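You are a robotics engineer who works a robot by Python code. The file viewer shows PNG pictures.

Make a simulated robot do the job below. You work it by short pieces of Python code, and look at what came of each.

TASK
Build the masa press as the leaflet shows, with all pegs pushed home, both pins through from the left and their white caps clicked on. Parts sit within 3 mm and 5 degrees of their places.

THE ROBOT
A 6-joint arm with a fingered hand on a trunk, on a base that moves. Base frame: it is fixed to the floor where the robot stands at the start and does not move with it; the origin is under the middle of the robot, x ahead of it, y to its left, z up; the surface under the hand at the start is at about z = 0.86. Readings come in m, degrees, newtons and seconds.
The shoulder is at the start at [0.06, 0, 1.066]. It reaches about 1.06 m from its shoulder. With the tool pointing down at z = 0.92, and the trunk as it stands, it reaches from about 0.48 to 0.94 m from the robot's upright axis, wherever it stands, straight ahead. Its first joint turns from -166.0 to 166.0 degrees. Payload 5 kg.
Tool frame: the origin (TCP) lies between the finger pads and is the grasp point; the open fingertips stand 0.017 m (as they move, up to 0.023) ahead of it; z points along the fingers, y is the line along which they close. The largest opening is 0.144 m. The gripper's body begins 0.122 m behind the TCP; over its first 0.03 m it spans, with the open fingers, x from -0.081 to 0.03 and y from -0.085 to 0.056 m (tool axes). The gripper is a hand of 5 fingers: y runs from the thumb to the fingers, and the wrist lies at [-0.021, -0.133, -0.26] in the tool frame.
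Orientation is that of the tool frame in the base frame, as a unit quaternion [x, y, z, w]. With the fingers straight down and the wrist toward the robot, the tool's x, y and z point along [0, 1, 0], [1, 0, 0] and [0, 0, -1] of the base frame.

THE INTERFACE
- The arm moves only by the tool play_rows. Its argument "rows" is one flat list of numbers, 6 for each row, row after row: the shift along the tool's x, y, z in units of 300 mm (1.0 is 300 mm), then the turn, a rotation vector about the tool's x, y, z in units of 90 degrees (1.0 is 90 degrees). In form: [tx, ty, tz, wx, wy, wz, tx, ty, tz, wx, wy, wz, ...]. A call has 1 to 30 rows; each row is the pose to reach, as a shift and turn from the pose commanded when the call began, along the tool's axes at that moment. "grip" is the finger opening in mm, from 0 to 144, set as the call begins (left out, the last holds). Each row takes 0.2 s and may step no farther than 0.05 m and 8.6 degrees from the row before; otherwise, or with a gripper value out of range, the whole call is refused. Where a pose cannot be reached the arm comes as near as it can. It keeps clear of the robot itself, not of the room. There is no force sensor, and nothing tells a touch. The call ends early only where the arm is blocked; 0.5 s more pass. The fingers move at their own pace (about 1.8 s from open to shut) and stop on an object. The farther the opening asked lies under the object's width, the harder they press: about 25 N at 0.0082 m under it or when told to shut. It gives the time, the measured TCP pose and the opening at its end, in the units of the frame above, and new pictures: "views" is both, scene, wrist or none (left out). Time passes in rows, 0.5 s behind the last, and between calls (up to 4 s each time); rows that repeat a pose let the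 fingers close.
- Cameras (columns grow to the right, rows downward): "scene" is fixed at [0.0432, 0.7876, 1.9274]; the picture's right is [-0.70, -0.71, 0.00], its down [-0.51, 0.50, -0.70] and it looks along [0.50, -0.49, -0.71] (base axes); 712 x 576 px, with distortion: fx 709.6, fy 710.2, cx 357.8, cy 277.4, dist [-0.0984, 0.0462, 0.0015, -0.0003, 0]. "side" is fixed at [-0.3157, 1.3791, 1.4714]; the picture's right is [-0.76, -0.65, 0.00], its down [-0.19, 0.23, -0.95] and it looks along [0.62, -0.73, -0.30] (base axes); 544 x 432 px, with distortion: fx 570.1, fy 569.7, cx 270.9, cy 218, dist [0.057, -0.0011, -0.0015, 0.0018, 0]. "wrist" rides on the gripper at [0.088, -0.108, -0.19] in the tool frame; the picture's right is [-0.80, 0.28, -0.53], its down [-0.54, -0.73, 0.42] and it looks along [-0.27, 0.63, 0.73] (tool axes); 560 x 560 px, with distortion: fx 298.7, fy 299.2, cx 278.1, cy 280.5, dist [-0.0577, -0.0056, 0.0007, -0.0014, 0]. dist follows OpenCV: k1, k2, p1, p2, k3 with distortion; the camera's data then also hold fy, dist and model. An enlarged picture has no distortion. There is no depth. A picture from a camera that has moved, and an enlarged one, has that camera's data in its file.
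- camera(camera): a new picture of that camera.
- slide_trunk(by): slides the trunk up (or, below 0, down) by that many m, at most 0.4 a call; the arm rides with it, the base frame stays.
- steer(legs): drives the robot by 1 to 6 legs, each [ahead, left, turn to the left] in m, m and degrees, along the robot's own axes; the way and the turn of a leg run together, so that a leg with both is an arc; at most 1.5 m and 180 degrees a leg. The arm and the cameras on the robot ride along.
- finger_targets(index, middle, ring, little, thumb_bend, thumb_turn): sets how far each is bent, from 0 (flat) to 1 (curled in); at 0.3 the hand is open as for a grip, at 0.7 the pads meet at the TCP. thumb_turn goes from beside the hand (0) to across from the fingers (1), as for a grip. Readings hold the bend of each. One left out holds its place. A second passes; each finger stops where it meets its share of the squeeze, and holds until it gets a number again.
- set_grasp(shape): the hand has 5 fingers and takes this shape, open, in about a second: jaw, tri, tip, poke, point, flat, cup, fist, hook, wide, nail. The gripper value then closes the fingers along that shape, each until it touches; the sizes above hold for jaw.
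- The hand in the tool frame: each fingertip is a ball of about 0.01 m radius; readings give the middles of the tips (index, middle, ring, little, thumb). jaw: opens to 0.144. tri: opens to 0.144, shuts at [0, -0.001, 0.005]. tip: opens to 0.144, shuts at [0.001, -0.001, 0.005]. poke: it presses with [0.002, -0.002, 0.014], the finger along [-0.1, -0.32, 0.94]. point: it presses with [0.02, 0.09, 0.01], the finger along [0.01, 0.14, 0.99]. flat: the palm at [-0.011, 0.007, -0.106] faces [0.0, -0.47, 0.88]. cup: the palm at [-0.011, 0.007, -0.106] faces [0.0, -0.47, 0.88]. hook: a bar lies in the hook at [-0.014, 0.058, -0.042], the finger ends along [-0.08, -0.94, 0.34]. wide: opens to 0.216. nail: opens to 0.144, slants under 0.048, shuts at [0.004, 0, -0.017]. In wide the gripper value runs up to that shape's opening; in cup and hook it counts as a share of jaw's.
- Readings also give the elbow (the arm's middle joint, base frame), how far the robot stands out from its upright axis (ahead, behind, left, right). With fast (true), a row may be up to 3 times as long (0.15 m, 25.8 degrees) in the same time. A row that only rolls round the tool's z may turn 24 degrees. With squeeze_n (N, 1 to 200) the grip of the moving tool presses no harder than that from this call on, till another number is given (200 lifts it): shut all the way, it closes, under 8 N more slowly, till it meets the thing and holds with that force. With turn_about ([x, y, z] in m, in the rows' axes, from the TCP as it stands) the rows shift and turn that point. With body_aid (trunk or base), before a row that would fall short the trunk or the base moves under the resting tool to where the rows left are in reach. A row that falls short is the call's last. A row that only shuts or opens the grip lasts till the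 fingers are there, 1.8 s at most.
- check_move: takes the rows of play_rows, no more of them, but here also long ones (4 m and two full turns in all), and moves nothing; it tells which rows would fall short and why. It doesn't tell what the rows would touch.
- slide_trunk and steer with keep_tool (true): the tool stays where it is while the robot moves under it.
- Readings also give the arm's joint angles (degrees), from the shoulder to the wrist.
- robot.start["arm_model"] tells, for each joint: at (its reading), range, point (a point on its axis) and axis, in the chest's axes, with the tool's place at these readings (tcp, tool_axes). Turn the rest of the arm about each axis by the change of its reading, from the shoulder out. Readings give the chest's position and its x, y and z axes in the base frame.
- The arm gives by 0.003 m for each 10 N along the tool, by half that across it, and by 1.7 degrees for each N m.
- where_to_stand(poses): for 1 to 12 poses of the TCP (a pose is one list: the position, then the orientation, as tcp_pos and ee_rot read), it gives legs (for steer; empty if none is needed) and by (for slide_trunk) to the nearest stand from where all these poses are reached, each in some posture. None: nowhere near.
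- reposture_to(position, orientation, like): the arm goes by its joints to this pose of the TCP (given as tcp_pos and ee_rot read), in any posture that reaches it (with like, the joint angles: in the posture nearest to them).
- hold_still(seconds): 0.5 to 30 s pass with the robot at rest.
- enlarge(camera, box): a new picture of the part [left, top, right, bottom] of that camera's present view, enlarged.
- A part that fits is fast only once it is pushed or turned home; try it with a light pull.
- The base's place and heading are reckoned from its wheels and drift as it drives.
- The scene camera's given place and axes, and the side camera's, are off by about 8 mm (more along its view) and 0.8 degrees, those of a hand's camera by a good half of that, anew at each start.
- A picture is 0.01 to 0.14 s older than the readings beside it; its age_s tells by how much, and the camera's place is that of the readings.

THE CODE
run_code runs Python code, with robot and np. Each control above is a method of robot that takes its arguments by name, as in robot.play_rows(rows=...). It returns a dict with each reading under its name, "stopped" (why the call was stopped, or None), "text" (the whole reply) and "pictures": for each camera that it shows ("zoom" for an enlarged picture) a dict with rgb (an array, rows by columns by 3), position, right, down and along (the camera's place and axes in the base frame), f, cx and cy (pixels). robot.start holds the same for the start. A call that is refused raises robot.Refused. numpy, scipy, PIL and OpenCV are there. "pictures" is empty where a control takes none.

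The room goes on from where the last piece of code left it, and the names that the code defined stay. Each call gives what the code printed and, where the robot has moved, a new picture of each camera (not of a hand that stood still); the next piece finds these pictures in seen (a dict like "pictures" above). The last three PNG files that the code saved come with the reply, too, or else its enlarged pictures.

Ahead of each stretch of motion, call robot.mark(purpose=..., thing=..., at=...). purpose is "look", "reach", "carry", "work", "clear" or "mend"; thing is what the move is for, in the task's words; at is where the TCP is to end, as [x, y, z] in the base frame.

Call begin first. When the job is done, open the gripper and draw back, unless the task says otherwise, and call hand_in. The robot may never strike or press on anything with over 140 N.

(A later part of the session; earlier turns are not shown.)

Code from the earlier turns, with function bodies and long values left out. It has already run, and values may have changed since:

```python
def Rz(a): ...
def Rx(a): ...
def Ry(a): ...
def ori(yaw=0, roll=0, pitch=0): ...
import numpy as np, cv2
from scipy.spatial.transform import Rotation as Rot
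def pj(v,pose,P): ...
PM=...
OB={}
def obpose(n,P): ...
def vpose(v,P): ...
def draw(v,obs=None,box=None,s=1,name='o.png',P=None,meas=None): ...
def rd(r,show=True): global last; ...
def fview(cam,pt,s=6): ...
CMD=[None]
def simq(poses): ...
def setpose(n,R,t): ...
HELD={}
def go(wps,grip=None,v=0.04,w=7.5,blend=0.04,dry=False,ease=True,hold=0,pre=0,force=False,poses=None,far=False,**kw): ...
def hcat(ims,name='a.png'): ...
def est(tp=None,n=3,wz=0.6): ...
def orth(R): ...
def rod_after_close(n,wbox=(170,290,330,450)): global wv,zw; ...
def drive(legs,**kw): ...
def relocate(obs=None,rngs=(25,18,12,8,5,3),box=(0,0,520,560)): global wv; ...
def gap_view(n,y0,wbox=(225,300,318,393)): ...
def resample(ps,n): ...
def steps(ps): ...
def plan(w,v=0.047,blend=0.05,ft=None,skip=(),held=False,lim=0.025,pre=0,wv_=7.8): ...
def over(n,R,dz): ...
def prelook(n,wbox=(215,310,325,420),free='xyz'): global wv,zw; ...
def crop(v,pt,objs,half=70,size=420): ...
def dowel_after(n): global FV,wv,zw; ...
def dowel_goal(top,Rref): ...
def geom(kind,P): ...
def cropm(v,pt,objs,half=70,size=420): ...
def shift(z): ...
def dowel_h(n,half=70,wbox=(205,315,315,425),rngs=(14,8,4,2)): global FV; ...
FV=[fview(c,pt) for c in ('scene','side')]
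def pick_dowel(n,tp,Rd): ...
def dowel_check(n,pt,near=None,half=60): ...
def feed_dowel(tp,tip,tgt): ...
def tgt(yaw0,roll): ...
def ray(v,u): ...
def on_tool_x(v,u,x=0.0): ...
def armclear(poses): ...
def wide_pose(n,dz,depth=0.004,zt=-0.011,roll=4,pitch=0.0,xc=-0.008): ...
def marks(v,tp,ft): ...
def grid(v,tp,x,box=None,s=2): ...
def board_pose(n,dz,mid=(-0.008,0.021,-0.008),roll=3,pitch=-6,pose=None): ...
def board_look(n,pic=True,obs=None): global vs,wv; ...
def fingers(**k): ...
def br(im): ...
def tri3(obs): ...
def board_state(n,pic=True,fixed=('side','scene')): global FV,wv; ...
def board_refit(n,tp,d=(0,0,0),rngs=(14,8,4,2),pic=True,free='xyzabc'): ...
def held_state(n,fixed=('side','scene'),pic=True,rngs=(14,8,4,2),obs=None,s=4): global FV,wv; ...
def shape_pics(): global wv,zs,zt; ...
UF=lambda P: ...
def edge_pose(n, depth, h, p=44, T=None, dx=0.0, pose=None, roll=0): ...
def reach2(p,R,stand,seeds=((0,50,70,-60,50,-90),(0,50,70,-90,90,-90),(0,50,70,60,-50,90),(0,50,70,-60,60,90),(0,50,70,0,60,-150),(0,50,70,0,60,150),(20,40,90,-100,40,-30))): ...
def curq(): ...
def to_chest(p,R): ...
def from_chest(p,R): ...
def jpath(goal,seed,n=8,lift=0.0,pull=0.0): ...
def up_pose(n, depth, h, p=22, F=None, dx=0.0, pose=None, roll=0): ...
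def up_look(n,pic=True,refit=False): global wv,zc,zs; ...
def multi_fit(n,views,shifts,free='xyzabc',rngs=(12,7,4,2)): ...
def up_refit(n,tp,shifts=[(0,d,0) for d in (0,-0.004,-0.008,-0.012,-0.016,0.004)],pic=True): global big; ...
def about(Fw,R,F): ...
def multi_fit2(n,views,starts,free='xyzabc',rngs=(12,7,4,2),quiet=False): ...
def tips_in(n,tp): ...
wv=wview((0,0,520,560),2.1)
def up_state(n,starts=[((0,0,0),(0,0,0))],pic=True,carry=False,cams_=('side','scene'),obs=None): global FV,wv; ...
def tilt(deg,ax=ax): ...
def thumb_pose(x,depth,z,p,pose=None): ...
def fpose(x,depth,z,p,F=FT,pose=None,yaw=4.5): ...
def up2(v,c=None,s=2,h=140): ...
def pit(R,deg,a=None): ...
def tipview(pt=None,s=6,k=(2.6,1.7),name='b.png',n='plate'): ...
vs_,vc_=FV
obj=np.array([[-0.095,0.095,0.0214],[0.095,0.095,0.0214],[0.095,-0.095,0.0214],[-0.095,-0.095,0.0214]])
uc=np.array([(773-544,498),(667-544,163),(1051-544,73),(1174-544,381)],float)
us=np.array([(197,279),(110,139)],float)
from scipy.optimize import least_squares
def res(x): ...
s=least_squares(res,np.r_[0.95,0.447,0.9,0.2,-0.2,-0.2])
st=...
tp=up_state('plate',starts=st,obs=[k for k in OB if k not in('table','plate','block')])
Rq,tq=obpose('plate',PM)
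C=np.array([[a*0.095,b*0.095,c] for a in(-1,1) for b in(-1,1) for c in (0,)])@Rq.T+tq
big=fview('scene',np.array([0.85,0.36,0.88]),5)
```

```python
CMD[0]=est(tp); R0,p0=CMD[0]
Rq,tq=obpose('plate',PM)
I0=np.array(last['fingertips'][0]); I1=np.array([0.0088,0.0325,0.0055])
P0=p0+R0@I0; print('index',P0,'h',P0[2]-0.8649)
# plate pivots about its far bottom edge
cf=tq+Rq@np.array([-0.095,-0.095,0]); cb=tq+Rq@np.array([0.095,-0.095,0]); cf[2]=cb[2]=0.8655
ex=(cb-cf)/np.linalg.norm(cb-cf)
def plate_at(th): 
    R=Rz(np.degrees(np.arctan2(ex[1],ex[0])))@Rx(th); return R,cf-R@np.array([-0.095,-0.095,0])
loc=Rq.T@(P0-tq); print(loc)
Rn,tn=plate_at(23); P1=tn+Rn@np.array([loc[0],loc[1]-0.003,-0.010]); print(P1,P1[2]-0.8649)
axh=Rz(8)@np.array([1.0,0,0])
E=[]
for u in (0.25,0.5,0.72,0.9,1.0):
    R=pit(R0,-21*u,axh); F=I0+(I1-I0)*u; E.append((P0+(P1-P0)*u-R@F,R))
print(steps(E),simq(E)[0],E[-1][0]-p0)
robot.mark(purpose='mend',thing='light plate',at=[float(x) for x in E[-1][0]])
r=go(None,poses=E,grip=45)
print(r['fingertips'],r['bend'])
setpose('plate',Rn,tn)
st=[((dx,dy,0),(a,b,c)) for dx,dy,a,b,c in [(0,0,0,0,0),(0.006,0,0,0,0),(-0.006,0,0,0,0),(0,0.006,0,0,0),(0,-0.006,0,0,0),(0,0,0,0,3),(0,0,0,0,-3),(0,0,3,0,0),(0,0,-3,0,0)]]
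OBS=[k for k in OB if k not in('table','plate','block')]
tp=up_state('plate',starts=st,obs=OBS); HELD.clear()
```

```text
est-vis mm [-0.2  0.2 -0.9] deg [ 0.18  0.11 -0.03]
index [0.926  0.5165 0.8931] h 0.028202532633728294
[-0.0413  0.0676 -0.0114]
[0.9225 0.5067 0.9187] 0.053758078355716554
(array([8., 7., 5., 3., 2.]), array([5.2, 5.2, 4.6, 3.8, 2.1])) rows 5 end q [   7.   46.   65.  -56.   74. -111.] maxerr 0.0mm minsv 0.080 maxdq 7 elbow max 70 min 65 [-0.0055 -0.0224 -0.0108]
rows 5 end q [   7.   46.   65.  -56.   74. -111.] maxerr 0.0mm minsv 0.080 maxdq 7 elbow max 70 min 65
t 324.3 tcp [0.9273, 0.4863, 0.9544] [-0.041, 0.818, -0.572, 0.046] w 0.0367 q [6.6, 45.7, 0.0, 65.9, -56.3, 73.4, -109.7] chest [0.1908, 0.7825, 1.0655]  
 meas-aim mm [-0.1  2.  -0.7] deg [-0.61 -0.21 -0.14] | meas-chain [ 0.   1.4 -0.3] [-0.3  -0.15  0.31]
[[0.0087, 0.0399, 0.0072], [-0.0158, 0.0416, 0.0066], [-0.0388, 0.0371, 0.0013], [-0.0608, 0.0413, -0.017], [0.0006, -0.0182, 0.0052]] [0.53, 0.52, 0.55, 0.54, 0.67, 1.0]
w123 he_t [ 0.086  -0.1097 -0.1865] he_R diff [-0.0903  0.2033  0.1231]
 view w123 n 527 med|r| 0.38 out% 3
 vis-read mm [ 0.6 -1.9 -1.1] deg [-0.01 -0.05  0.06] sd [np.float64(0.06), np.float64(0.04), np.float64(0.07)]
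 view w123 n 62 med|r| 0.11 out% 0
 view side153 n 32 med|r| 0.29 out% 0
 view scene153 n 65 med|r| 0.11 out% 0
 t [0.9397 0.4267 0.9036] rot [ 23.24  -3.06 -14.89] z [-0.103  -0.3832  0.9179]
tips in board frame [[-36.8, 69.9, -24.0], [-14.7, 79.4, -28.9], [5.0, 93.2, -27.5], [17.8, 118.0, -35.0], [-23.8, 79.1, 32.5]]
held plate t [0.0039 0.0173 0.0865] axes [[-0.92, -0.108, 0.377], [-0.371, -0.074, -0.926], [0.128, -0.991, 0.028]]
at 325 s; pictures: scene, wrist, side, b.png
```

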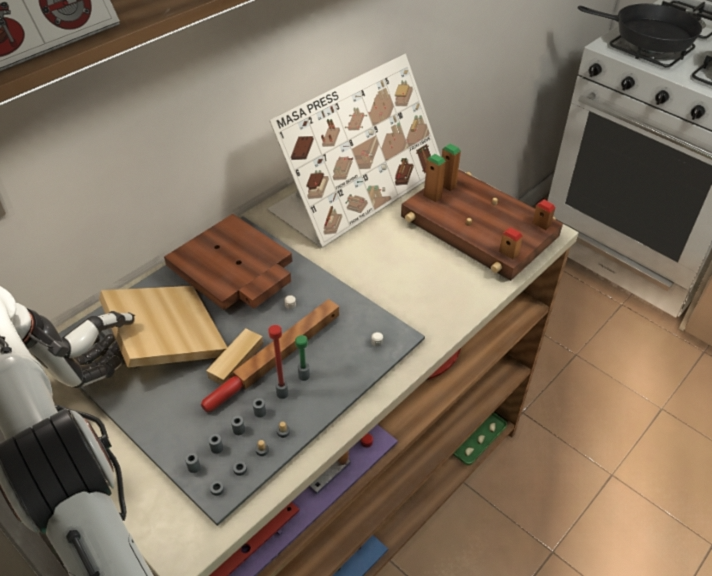

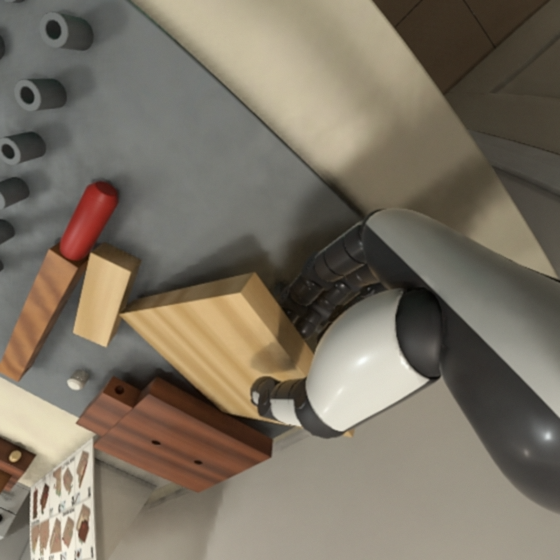

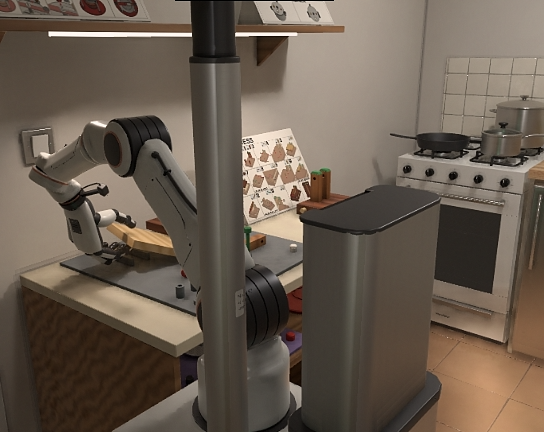

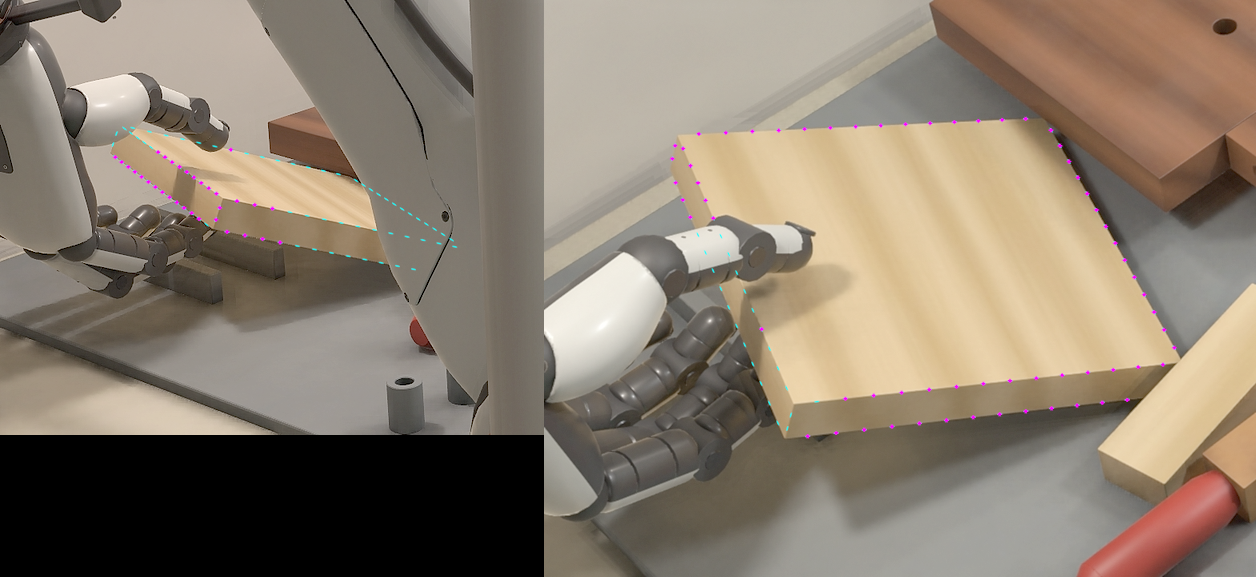

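```python
ft0=last['fingertips']
last['fingertips']=[[0.0088,0.033,0.0058],[-0.016,0.033,0.0058],[-0.039,0.033,0.0005],[-0.06,0.035,-0.017],[0.0,-0.033,0.004]]
tips_in('plate',tp); tipview()
last['fingertips']=ft0
Rq,tq=obpose('plate',PM)
C=np.array([[a*0.095,b*0.095,c] for a in(-1,1) for b in(-1,1) for c in (0,0.0214)])@Rq.T+tq; print(C.round(4))
big=fview('scene',np.array([0.92,0.32,0.88]),4.5)
hcat([br(draw(big,['plate','block','lid','lever'],name=None)),br(draw(wv,['plate','block','lever','lid'],name=None))[400:1100,0:800]],'a.png')
```

```text
tips in board frame [[-36.7, 71.7, -17.2], [-13.9, 80.9, -20.4], [5.3, 94.3, -23.5], [17.8, 118.2, -28.7], [-22.1, 81.5, 47.0]]
[[0.8253 0.3672 0.8659]
 [0.8231 0.359  0.8855]
 [0.8707 0.5356 0.9413]
 [0.8685 0.5274 0.9609]
 [1.0087 0.3178 0.8658]
 [1.0065 0.3096 0.8855]
 [1.0542 0.4861 0.9412]
 [1.052  0.4779 0.9608]]
at 325 s; pictures: b.png, a.png
```

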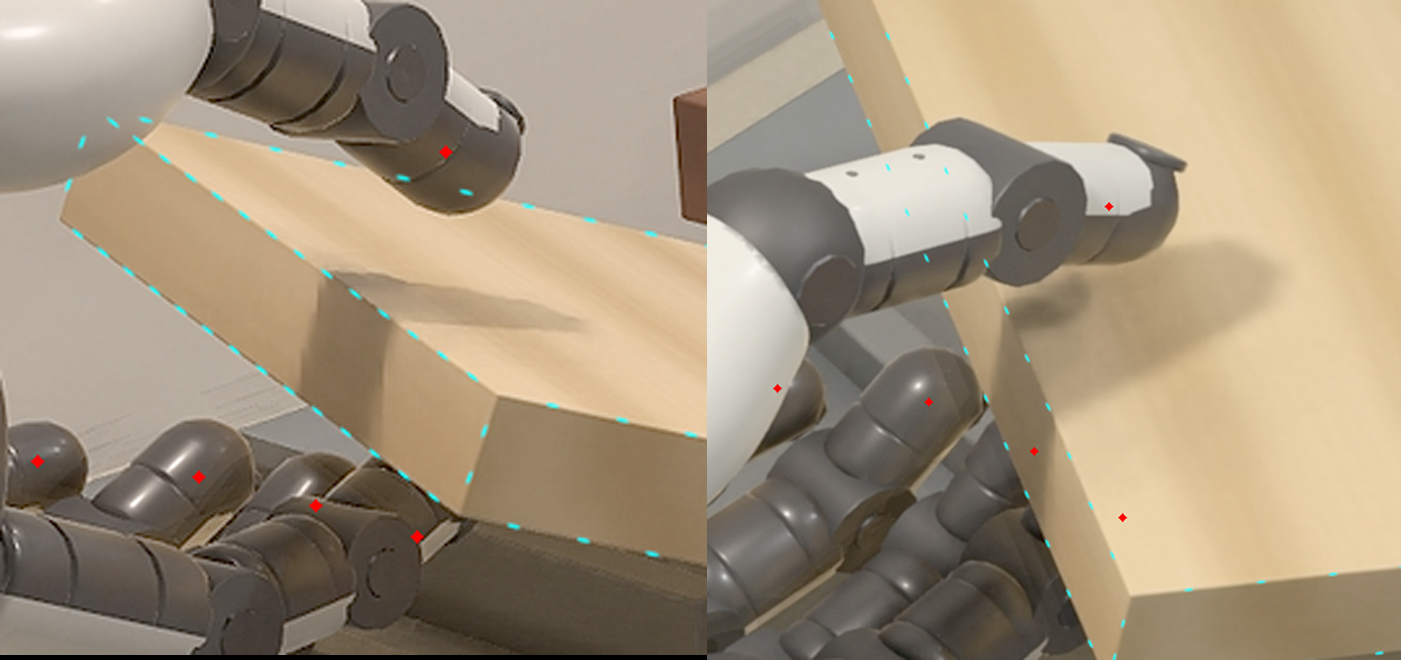

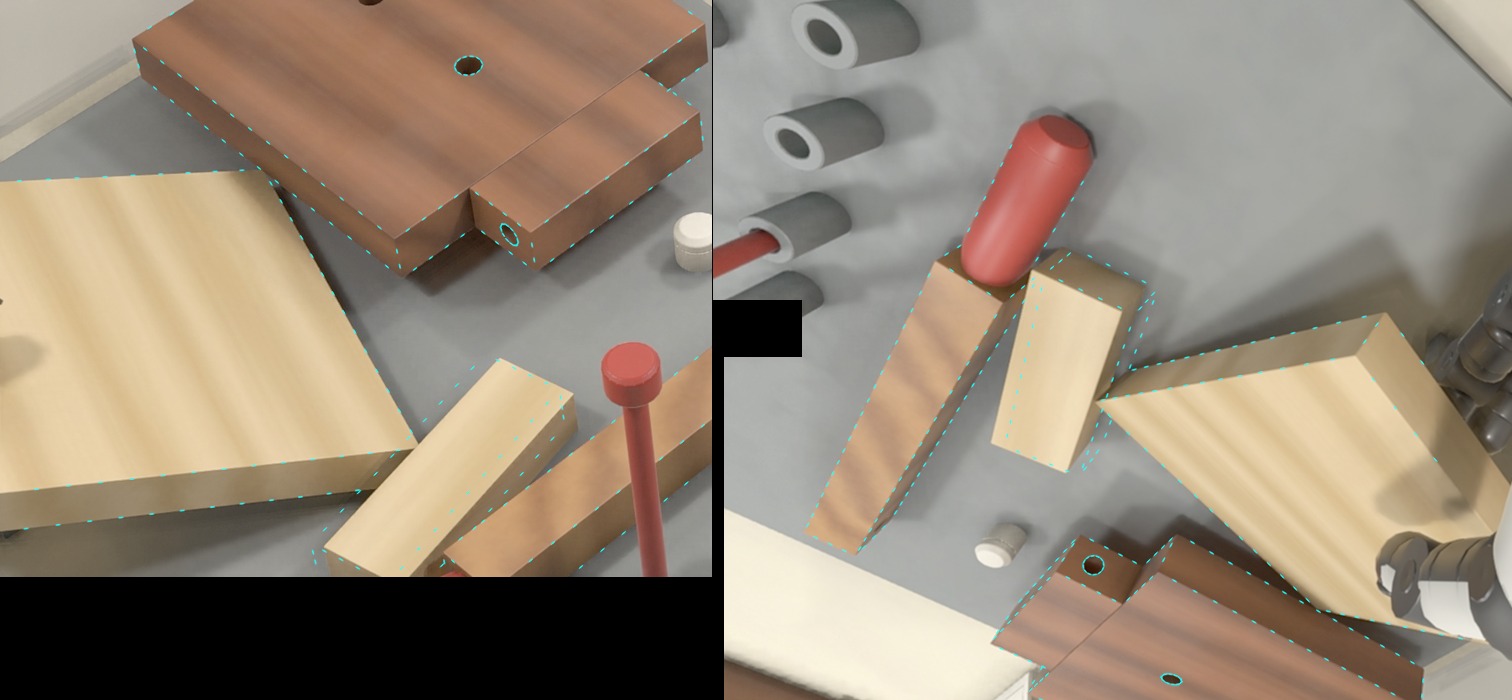

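```python
CMD[0]=est(tp); R0,p0=CMD[0]
I1=np.array([0.0088,0.028,0.0058]); P0=p0+R0@I1; print(P0)
cf=C[0].copy()
E=[]
for u in (0.06,0.2,0.38,0.56,0.74,0.9,1.0):
    P=cf+Rz(21*u)@(P0-cf); R=Rz(-2*u)@R0; E.append((P-R@I1,R))
print(steps(E),simq(E)[0],E[-1][0]-p0)
robot.mark(purpose='mend',thing='light plate',at=[float(x) for x in E[-1][0]])
r=go(None,poses=E)
print(r['fingertips'],r['bend'],r['width'])
setpose('plate',Rz(21)@Rq,cf+Rz(21)@(tq-cf))
st=[((dx,dy,0),(a,b,c)) for dx,dy,a,b,c in [(0,0,0,0,0),(0.006,0,0,0,0),(-0.006,0,0,0,0),(0,0.006,0,0,0),(0,-0.006,0,0,0),(0.004,-0.003,0,0,-3),(0.008,-0.006,0,0,-6),(0,-0.012,0,0,0),(0,0,-3,0,0)]]
tp=up_state('plate',starts=st,obs=OBS); HELD.clear()
```

```text
est-vis mm [-0.3 -0.   1. ] deg [0.32 0.23 0.01]
[0.9229 0.5048 0.9219]
(array([ 4.,  9., 11., 11., 11., 10.,  6.]), array([0.1, 0.3, 0.4, 0.4, 0.4, 0.3, 0.2])) rows 7 end q [   5.   37.   81.  -57.   70. -102.] maxerr 0.0mm minsv 0.082 maxdq 3 elbow max 81 min 67 [-0.0559  0.0255  0.    ]
rows 7 end q [   5.   37.   81.  -57.   70. -102.] maxerr 0.0mm minsv 0.082 maxdq 3 elbow max 81 min 67
t 326.6 tcp [0.873, 0.511, 0.954] [-0.027, 0.818, -0.573, 0.037] w 0.0451 q [4.8, 36.8, 0.0, 80.7, -57.1, 70.1, -101.4] chest [0.1904, 0.7826, 1.0656]  
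 meas-aim mm [ 0.9  0.1 -0.2] deg [-0.38 -0.24  0.03] | meas-chain [ 1.2 -0.4 -0.6] [-0.35 -0.21  0.39]
[[0.0078, 0.032, 0.0051], [-0.0162, 0.033, 0.0056], [-0.0389, 0.0325, -0.0004], [-0.0597, 0.0363, -0.0176], [-0.0006, -0.0333, 0.0042]] [0.58, 0.57, 0.58, 0.58, 0.57, 1.0] 0.0451
w124 he_t [ 0.0877 -0.1086 -0.1902] he_R diff [-0.0758  0.3237  0.0962]
 view w124 n 846 med|r| 0.43 out% 3
 vis-read mm [-0.3  0.3 -0.1] deg [0.01 0.01 0.08] sd [np.float64(0.04), np.float64(0.04), np.float64(0.06)]
 view w124 n 37 med|r| 0.6 out% 3
 view side154 n 12 med|r| 0.41 out% 0
 view scene154 n 10 med|r| 0.73 out% 10
 t [0.9082 0.4667 0.9079] rot [25.25 -0.59  5.5 ] z [ 0.0109 -0.4264  0.9045]
tips in board frame [[-33.1, 67.8, -19.6], [-9.1, 67.5, -20.7], [13.5, 73.8, -20.9], [34.0, 90.9, -26.4], [-24.3, 74.7, 45.3]]
held plate t [-0.0243  0.0185  0.0748] axes [[-1.0, -0.006, 0.014], [-0.013, -0.091, -0.996], [0.008, -0.996, 0.091]]
at 327 s; pictures: scene, wrist, side, b.png
```

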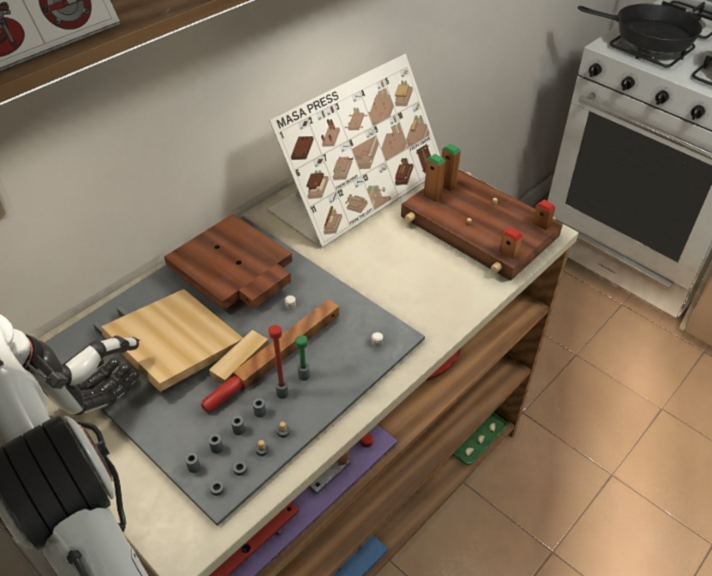

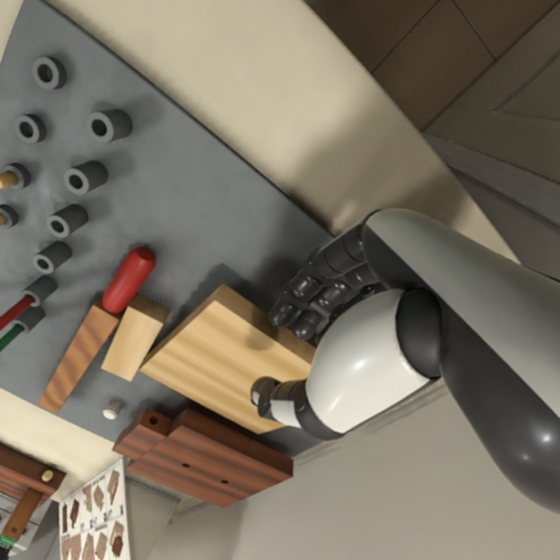

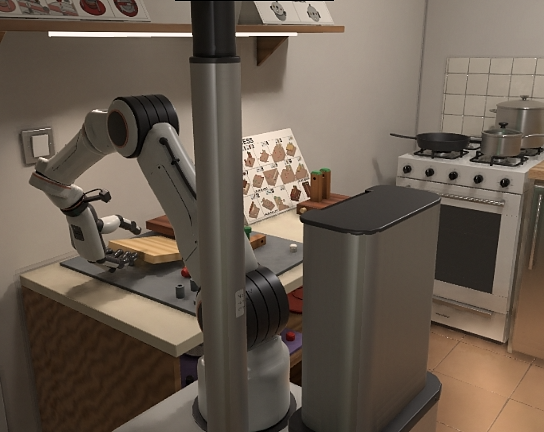

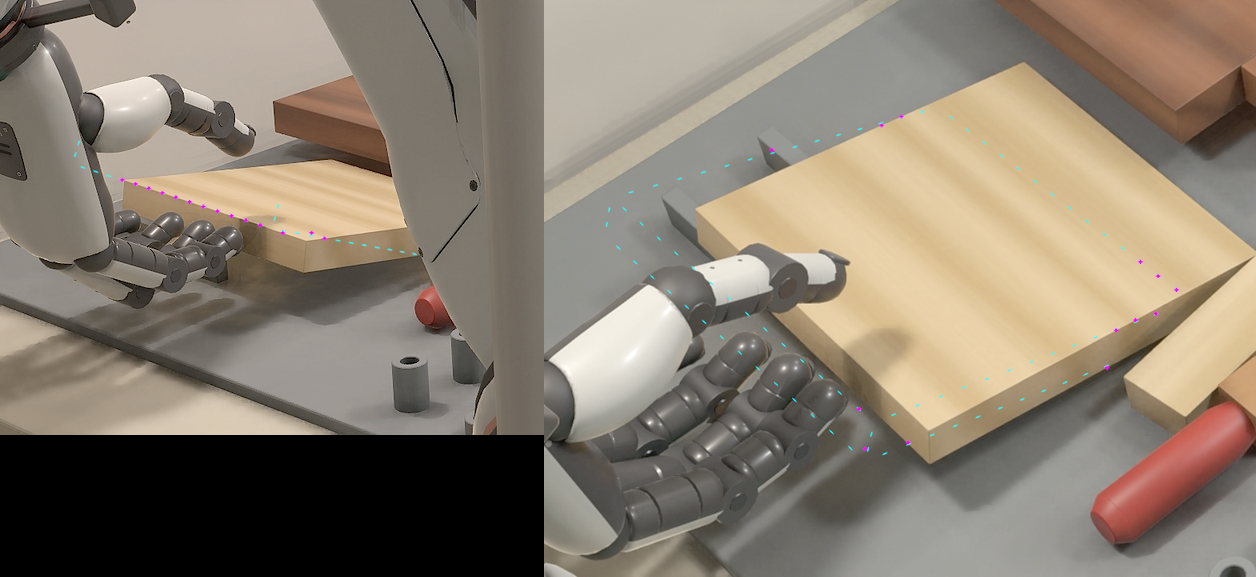

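```python
vs_,vc_=FV
obj=np.array([[-0.095,0.095,0.0214],[0.095,0.095,0.0214],[0.095,-0.095,0.0214],[-0.095,-0.095,0.0214]])
def pnp(uc,us,x0):
    uc=np.array(uc,float); us=np.array(us,float)
    def res(x):
        R=Rot.from_rotvec(x[3:]).as_matrix(); X=obj@R.T+x[:3]
        return np.r_[(pj(vc_,vpose(vc_,PM),X)[0]-uc).ravel(),(pj(vs_,vpose(vs_,PM),X[:len(us)])[0]-us).ravel()]
    s=least_squares(res,x0); print(s.x,np.degrees(s.x[3:]),s.fun.round(1)); return Rot.from_rotvec(s.x[3:]).as_matrix(),s.x[:3]
setpose('plate',*pnp([(930-544,431),(695-544,208),(1024-544,63),(1254-544,257)],[(305,240),(122,181)],np.r_[0.92,0.43,0.89,0.2,0,0]))
tp=up_state('plate',obs=[k for k in OBS if k!='lever']); HELD.clear()
Rq,tq=obpose('plate',PM)
C=np.array([[a*0.095,b*0.095,c] for a in(-1,1) for b in(-1,1) for c in (0,0.0214)])@Rq.T+tq; print(C.round(4))
big=fview('scene',np.array([0.84,0.35,0.88]),4); big.update(rd=last)
multi_fit2('block',[wv,big],[((dx,dy,0),(0,0,c)) for dx in(-0.012,-0.006,0) for dy in (-0.005,0.003) for c in (-6,-3,0)],free='xyc')
print(obpose('lever',PM)[1]); multi_fit2('lever',[wv,big],[((0,0,0),(0,0,0))],free='xyc')
hcat([br(draw(big,['plate','block','lid','lever'],name=None)),br(draw(wv,['plate','block','lever','lid'],name=None))[400:1100,0:800]],'a.png')
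```

```text
[0.9146 0.4233 0.8823 0.2092 0.0001 0.0324] [11.9891  0.0074  1.8563] [-1.9 -0.7 -0.8 -0.2 -1.3  0.9  3.3 -0.6  0.4  1.7  0.9 -0.6]
w125 he_t [ 0.0877 -0.1086 -0.1902] he_R diff [-0.0758  0.3237  0.0962]
 view w125 n 805 med|r| 0.41 out% 4
 vis-read mm [-0.4  0.3 -0.2] deg [0.01 0.01 0.08] sd [np.float64(0.05), np.float64(0.04), np.float64(0.06)]
 view w125 n 52 med|r| 0.24 out% 0
 view side154 n 38 med|r| 0.1 out% 0
 view scene154 n 70 med|r| 0.13 out% 0
 t [0.9131 0.4233 0.8846] rot [11.3   0.2   1.75] z [ 0.0064 -0.1959  0.9806]
tips in board frame [[-41.1, 115.5, 11.0], [-17.2, 117.0, 10.3], [5.0, 124.7, 12.0], [24.3, 143.8, 11.1], [-33.0, 107.1, 75.8]]
held plate t [-0.0239  0.0255  0.1238] axes [[-0.997, 0.002, 0.081], [-0.08, 0.151, -0.985], [-0.014, -0.988, -0.151]]
[[0.821  0.3272 0.866 ]
 [0.8211 0.323  0.887 ]
 [0.8153 0.5135 0.9033]
 [0.8154 0.5093 0.9242]
 [1.0109 0.3331 0.8659]
 [1.011  0.3289 0.8869]
 [1.0052 0.5193 0.9032]
 [1.0053 0.5151 0.9242]]
 view w125 n 38 med|r| 0.28 out% 0
 view scene154 n 37 med|r| 0.36 out% 0
 t [0.7949 0.3538 0.8649] rot [ 0.    0.   99.46] z [0. 0. 1.]
[0.7632 0.1583 0.8649]
 view w125 n 41 med|r| 0.48 out% 0
 view scene154 n 58 med|r| 0.38 out% 0
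 t [0.763  0.158  0.8649] rot [  0.     0.   -87.36] z [0. 0. 1.]
at 327 s; pictures: b.png, a.png
```

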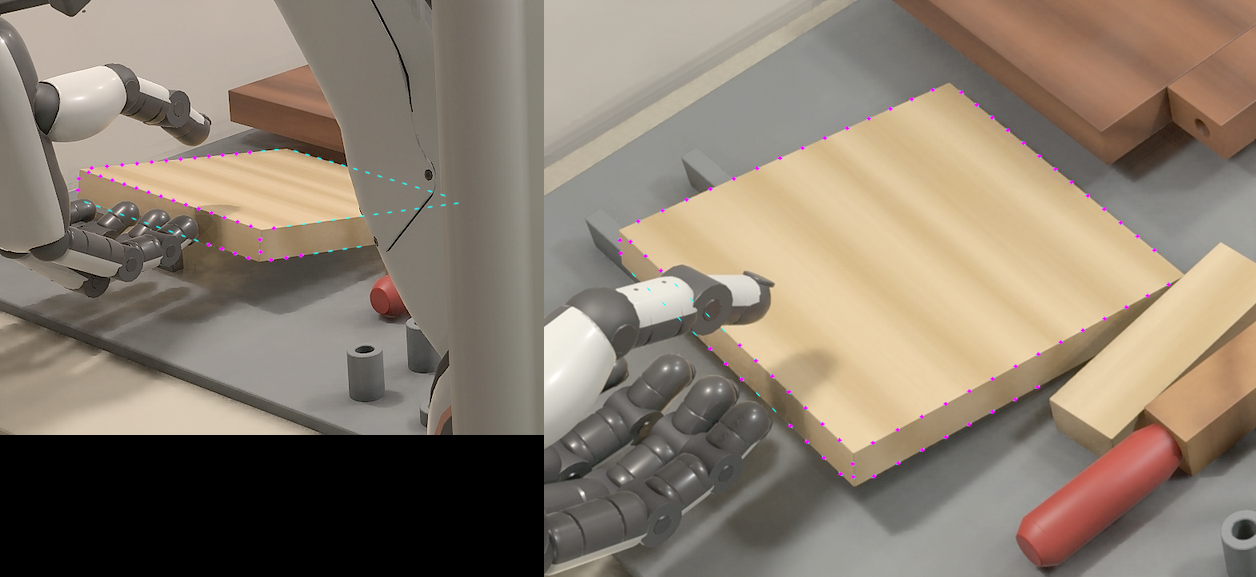

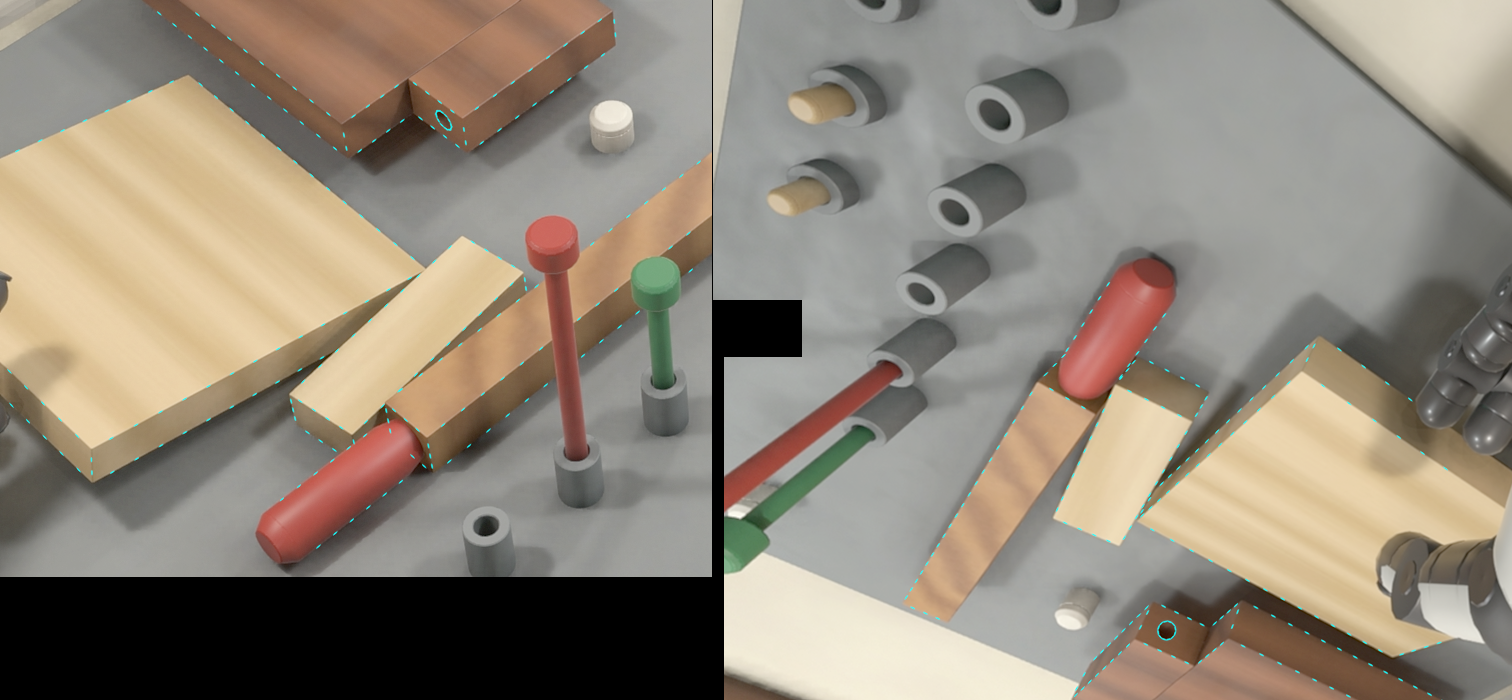

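```python
CMD[0]=est(tp); R0,p0=CMD[0]
FT=np.array([-0.0163,0.0604,0.0047])
Rq,tq=obpose('plate',PM)
def wpose(x,depth,h,p,yaw=2,F=FT):
    e=tq+Rq@np.array([x,0.095,0]); P=e-Rz(1.75)@np.array([0,depth,0]); P[2]=0.8649+h
    R=Rz(yaw)@ori(90,0,-(90-p)); return P-R@F,R
a=wpose(-0.040,-0.026,0.0245,20); print(a[0]-p0)
E=[(p0+(a[0]-p0)*u,Rot.from_rotvec(u*Rot.from_matrix(a[1]@R0.T).as_rotvec()).as_matrix()@R0) for u in (0.2,0.5,0.8,1.0)]
print(steps(E))
robot.mark(purpose='reach',thing='light plate',at=[float(x) for x in wpose(-0.040,0.032,0.022,19)[0]])
r=go(None,poses=E,grip=100)
print(r['fingertips'],r['bend'],r['width'])
tp=up_state('plate',obs=OBS,pic=False); HELD.clear(); tipview()
```

```text
est-vis mm [-0.1  0.   0.1] deg [ 0.06  0.03 -0.08]
[-0.0222 -0.0033 -0.0024]
(array([5., 7., 7., 5.]), array([0.9, 1.3, 1.3, 0.9]))
rows 4 end q [   5.   37.   82.  -58.   74. -100.] maxerr 0.0mm minsv 0.097 maxdq 1 elbow max 82 min 81
t 327.9 tcp [0.8488, 0.5081, 0.952] [-0.004, 0.821, -0.572, 0.002] w 0.0996 q [5.3, 36.7, 0.0, 81.2, -57.7, 73.9, -100.5] chest [0.1904, 0.7826, 1.0655]  
 meas-aim mm [-1.5 -0.3  0.4] deg [ 0.29  0.09 -0.47] | meas-chain [-0.8 -0.4 -0.1] [ 0.01 -0.05 -0.07]
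[[0.0096, 0.0596, 0.0056], [-0.0162, 0.0598, 0.0054], [-0.039, 0.0592, -0.0002], [-0.059, 0.061, -0.0177], [0.0, -0.0612, 0.0043]] [0.42, 0.42, 0.43, 0.43, 0.42, 0.99] 0.0996
w126 he_t [ 0.0877 -0.108  -0.1892] he_R diff [-0.0328  0.1152  0.0677]
 view w126 n 943 med|r| 0.42 out% 3
 vis-read mm [ 0.4 -0.1 -1. ] deg [-0.06 -0.07  0.25] sd [np.float64(0.04), np.float64(0.05), np.float64(0.05)]
 view w126 n 51 med|r| 0.23 out% 0
 view side155 n 46 med|r| 0.14 out% 0
 view scene155 n 75 med|r| 0.1 out% 0
 t [0.9131 0.4232 0.8845] rot [11.32  0.18  1.78] z [ 0.0061 -0.1962  0.9806]
tips in board frame [[-66.9, 116.6, -18.5], [-41.1, 116.8, -18.6], [-18.3, 122.3, -17.2], [1.7, 139.8, -16.2], [-57.3, 99.2, 101.1]]
held plate t [-0.0573  0.0233  0.1179] axes [[-1.0, -0.0, -0.0], [0.0, 0.155, -0.988], [0.0, -0.988, -0.155]]
at 328 s; pictures: scene, wrist, side, b.png
```

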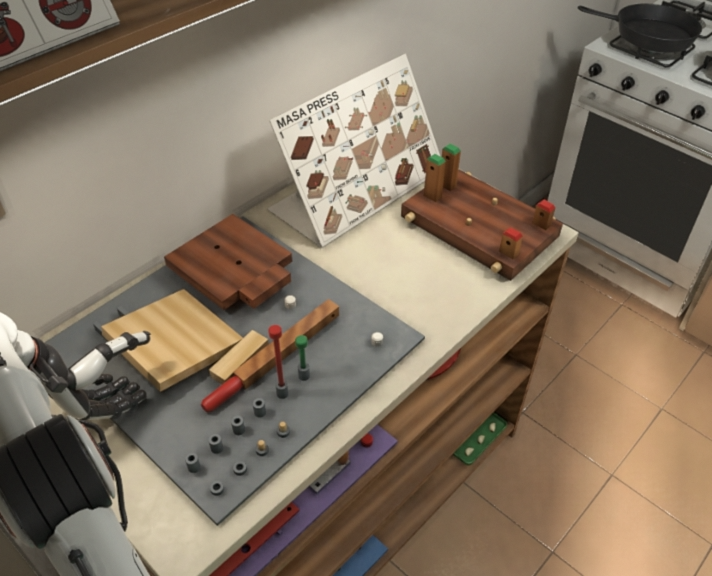

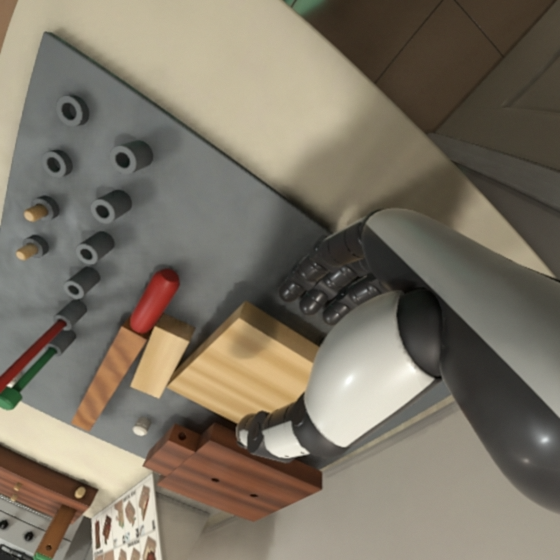

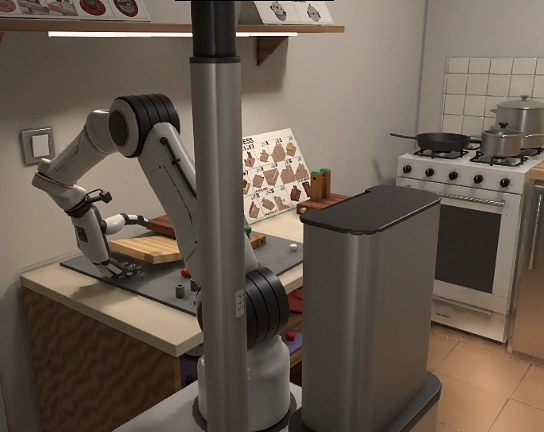

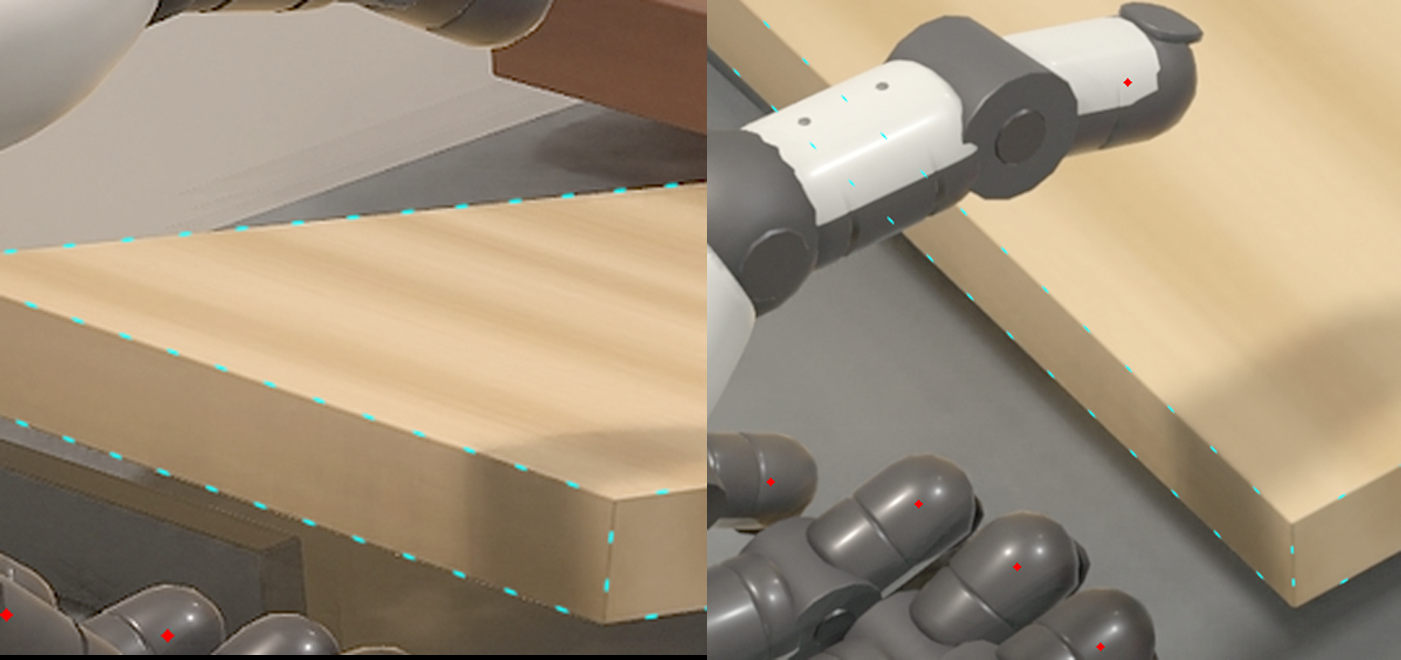

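```python
Xt=np.array(last['fingertips'])@tp[0].T+tp[1]; print(Xt.round(4))
pt=Xt[[1,4]].mean(0); v=fview('side',pt,6); c=pj(v,vpose(v,PM),pt[None])[0][0].astype(int); h=int(330/2.6)
for u in [(262,552),(298,538),(0,470)]:
    uu=np.array([max(c[0]-h-20,0)+u[0]/2.6,max(c[1]-h,0)+u[1]/2.6]); o,d=ray(v,uu); print(o+d*(0.8878-o[2])/d[2])
```

```text
[[0.8426 0.539  0.8893]
 [0.8683 0.5401 0.8892]
 [0.891  0.5458 0.8917]
 [0.9104 0.5635 0.8961]
 [0.8535 0.4988 1.0031]]
[0.9177 0.5064 0.8878]
[0.9182 0.4983 0.8878]
[0.9865 0.5114 0.8878]
at 328 s; pictures: 1697_zoom.png
```

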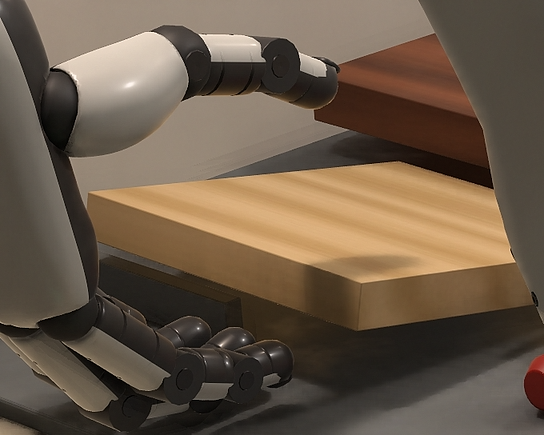

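```python
CMD[0]=est(tp); R0,p0=CMD[0]
def wpose2(x,depth,h,p,roll,yaw=2):
    p_,R=wpose(x,depth,h,p,yaw); P=p_+R@FT; R=Rz(yaw)@Ry(roll)@Rz(-yaw)@R; return P-R@FT,R
E=[wpose2(x/1000,d/1000,h/1000,20,ro) for x,d,h,ro in [(-42,-21,23,1),(-43.5,-10,22,2.5),(-44,4,21.5,3),(-44,17,21.3,3),(-44,27,21.3,3),(-44,31,21.3,3)]]
print(steps(E)); print((np.array(last['fingertips'])@E[-1][1].T+E[-1][0]).round(4))
r=go(None,poses=E)
print(r['fingertips'],r['bend'],r['width'])
tp=up_state('plate',obs=OBS,pic=False,starts=[((0,0,0),(0,0,0)),((0,-0.005,0),(0,0,0))]); HELD.clear(); tipview()
```

```text
est-vis mm [0.6 0.2 0.3] deg [-0.12 -0.02  0.1 ]
(array([ 5., 11., 14., 13., 10.,  4.]), array([1. , 1.5, 0.5, 0. , 0. , 0. ]))
[[0.8414 0.482  0.888 ]
 [0.8672 0.4832 0.8865]
 [0.8899 0.489  0.8878]
 [0.9095 0.5068 0.8911]
 [0.8584 0.4425 1.0013]]
rows 6 end q [  10.   40.   76.  -58.   75. -108.] maxerr 0.0mm minsv 0.093 maxdq 3 elbow max 81 min 76
t 329.5 tcp [0.8503, 0.451, 0.9488] [-0.021, 0.819, -0.573, -0.019] w 0.0999 q [10.0, 40.6, 0.0, 75.6, -58.1, 75.9, -107.9] chest [0.1905, 0.7825, 1.0655]  
 meas-aim mm [ 0.2 -0.4 -0.4] deg [ 0.08  0.17 -0.26] | meas-chain [ 0.4 -0.7 -1. ] [-0.07  0.03  0.04]
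[[0.0096, 0.0596, 0.0056], [-0.0162, 0.0598, 0.0054], [-0.039, 0.0592, -0.0002], [-0.0596, 0.0619, -0.017], [0.0, -0.0612, 0.0043]] [0.42, 0.42, 0.43, 0.42, 0.42, 0.99] 0.0999
w127 he_t [ 0.0869 -0.1086 -0.1902] he_R diff [-0.0154  0.1947  0.0309]
 view w127 n 978 med|r| 0.42 out% 4
 vis-read mm [ 0.2  0.8 -0.5] deg [-0.04  0.03  0.04] sd [np.float64(0.03), np.float64(0.04), np.float64(0.05)]
 view w127 n 39 med|r| 0.21 out% 0
 view side156 n 18 med|r| 0.15 out% 0
 view scene156 n 52 med|r| 0.05 out% 0
 t [0.914  0.4159 0.8834] rot [10.62  0.19  1.64] z [ 0.0059 -0.1843  0.9829]
tips in board frame [[-70.3, 68.2, -9.0], [-44.5, 68.2, -10.6], [-21.6, 73.4, -10.3], [-0.9, 90.3, -11.3], [-54.3, 49.6, 109.7]]
held plate t [-0.0606  0.0359  0.0702] axes [[-0.998, -0.053, -0.017], [0.008, 0.164, -0.986], [0.055, -0.985, -0.163]]
at 329 s; pictures: scene, wrist, side, b.png
```

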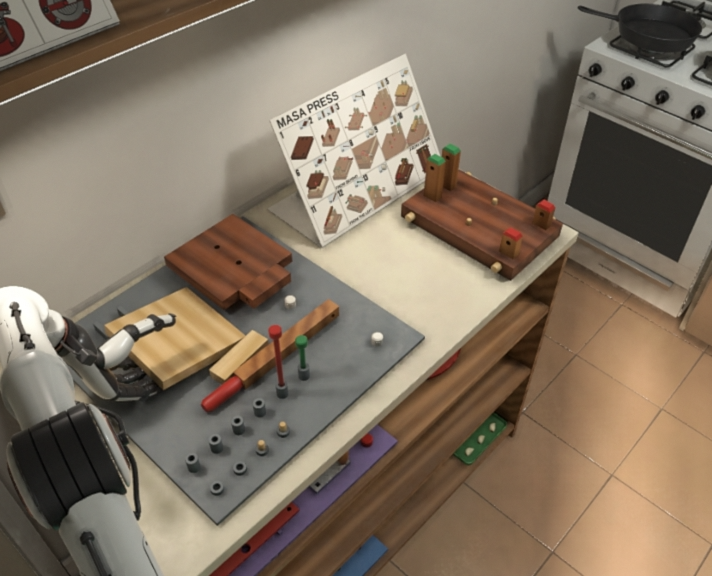

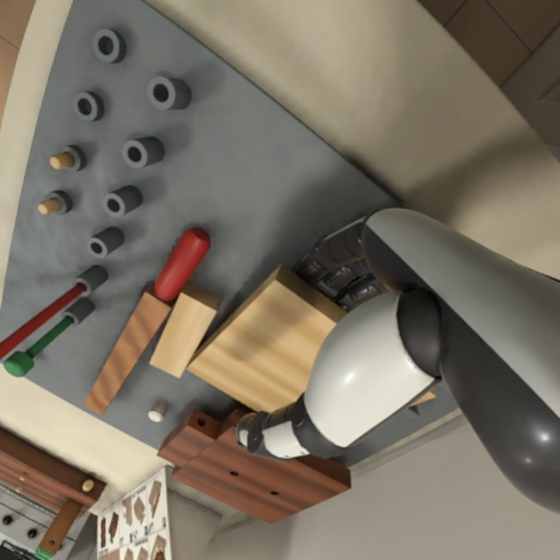

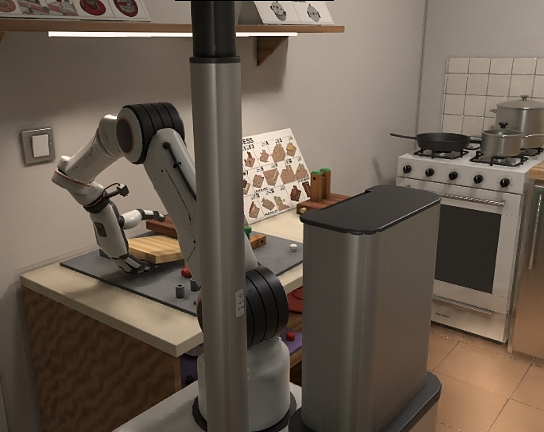

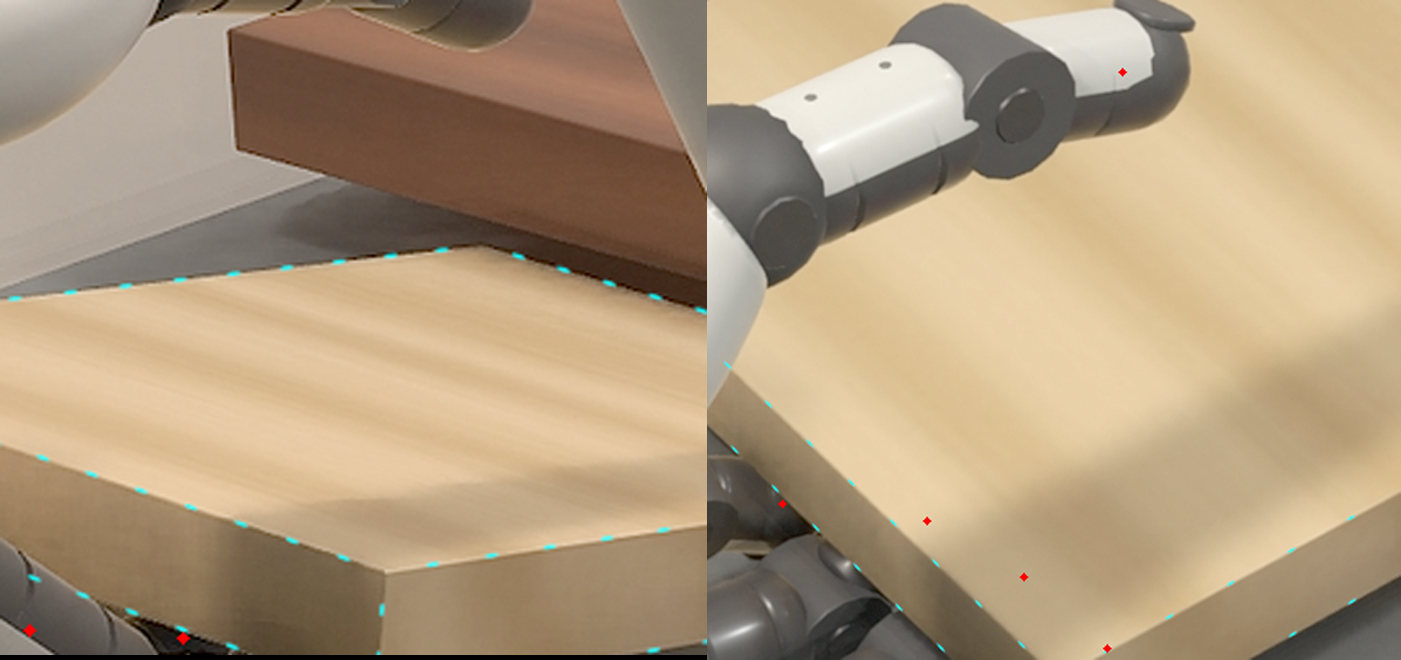

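```python
R0,p0=CMD[0]
r=go(None,poses=[(p0,R0)],grip=0)
print(r['fingertips'],r['bend'],r['width'])
Rq,tq=obpose('plate',PM); cf=tq+Rq@np.array([0,-0.095,0]); ax_=Rq[:,0]
Rt_=Rot.from_rotvec(np.radians(14)*ax_).as_matrix(); setpose('plate',Rt_@Rq,cf+Rt_@(tq-cf))
st=[((dx,dy,dz),(a,b,c)) for dx,dy,dz,a,b,c in [(0,0,0,0,0,0),(0,0.006,0,0,0,0),(0,-0.005,0,0,0,0),(0,0,0,0,0,3),(0,0,0,0,0,-3),(0,0,0.005,3,0,0),(0,0,-0.005,-3,0,0),(0,0,0.006,0,-4,0),(0,0,0.006,0,4,0)]]
tp=up_state('plate',starts=st,obs=OBS)
```

```text
rows 1 end q [  10.   40.   76.  -58.   75. -108.] maxerr 0.0mm minsv 0.093 maxdq 1 elbow max 76 min 76
t 333.0 tcp [0.8505, 0.451, 0.9487] [-0.02, 0.82, -0.572, -0.018] w 0.0387 q [10.0, 40.5, 0.0, 75.7, -58.0, 75.6, -107.7] chest [0.1906, 0.7824, 1.0655]  
 meas-aim mm [ 0.4 -0.4 -0.5] deg [ 0.25  0.02 -0.29] | meas-chain [ 0.6 -0.6 -1.1] [ 0.09 -0.12  0.  ]
[[0.0074, 0.0337, 0.0058], [-0.0155, 0.0329, 0.004], [-0.0394, 0.0426, -0.0002], [-0.0599, 0.0546, -0.0157], [0.0019, -0.0051, -0.0015]] [0.58, 0.58, 0.53, 0.46, 0.79, 1.0] 0.0387
w128 he_t [ 0.0871 -0.1067 -0.1904] he_R diff [0.1091 0.2709 0.0848]
 view w128 n 988 med|r| 0.41 out% 4
 vis-read mm [ 0.3  0.8 -0.6] deg [-0.17  0.    0.07] sd [np.float64(0.03), np.float64(0.04), np.float64(0.05)]
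 view w128 n 65 med|r| 0.15 out% 2
 view side157 n 13 med|r| 0.18 out% 0
 view scene157 n 62 med|r| 0.14 out% 0
 t [0.9158 0.4098 0.8971] rot [19.15  0.3   1.28] z [ 0.0089 -0.3279  0.9447]
tips in board frame [[-68.4, 66.3, -8.3], [-45.5, 67.9, -8.7], [-22.1, 72.0, -19.5], [-2.1, 87.5, -32.3], [-60.9, 72.9, 30.2]]
held plate t [-0.0611  0.0208  0.0713] axes [[-0.999, -0.051, -0.01], [0.009, 0.016, -1.0], [0.051, -0.999, -0.016]]
at 333 s; pictures: scene, wrist, side, b.png
```

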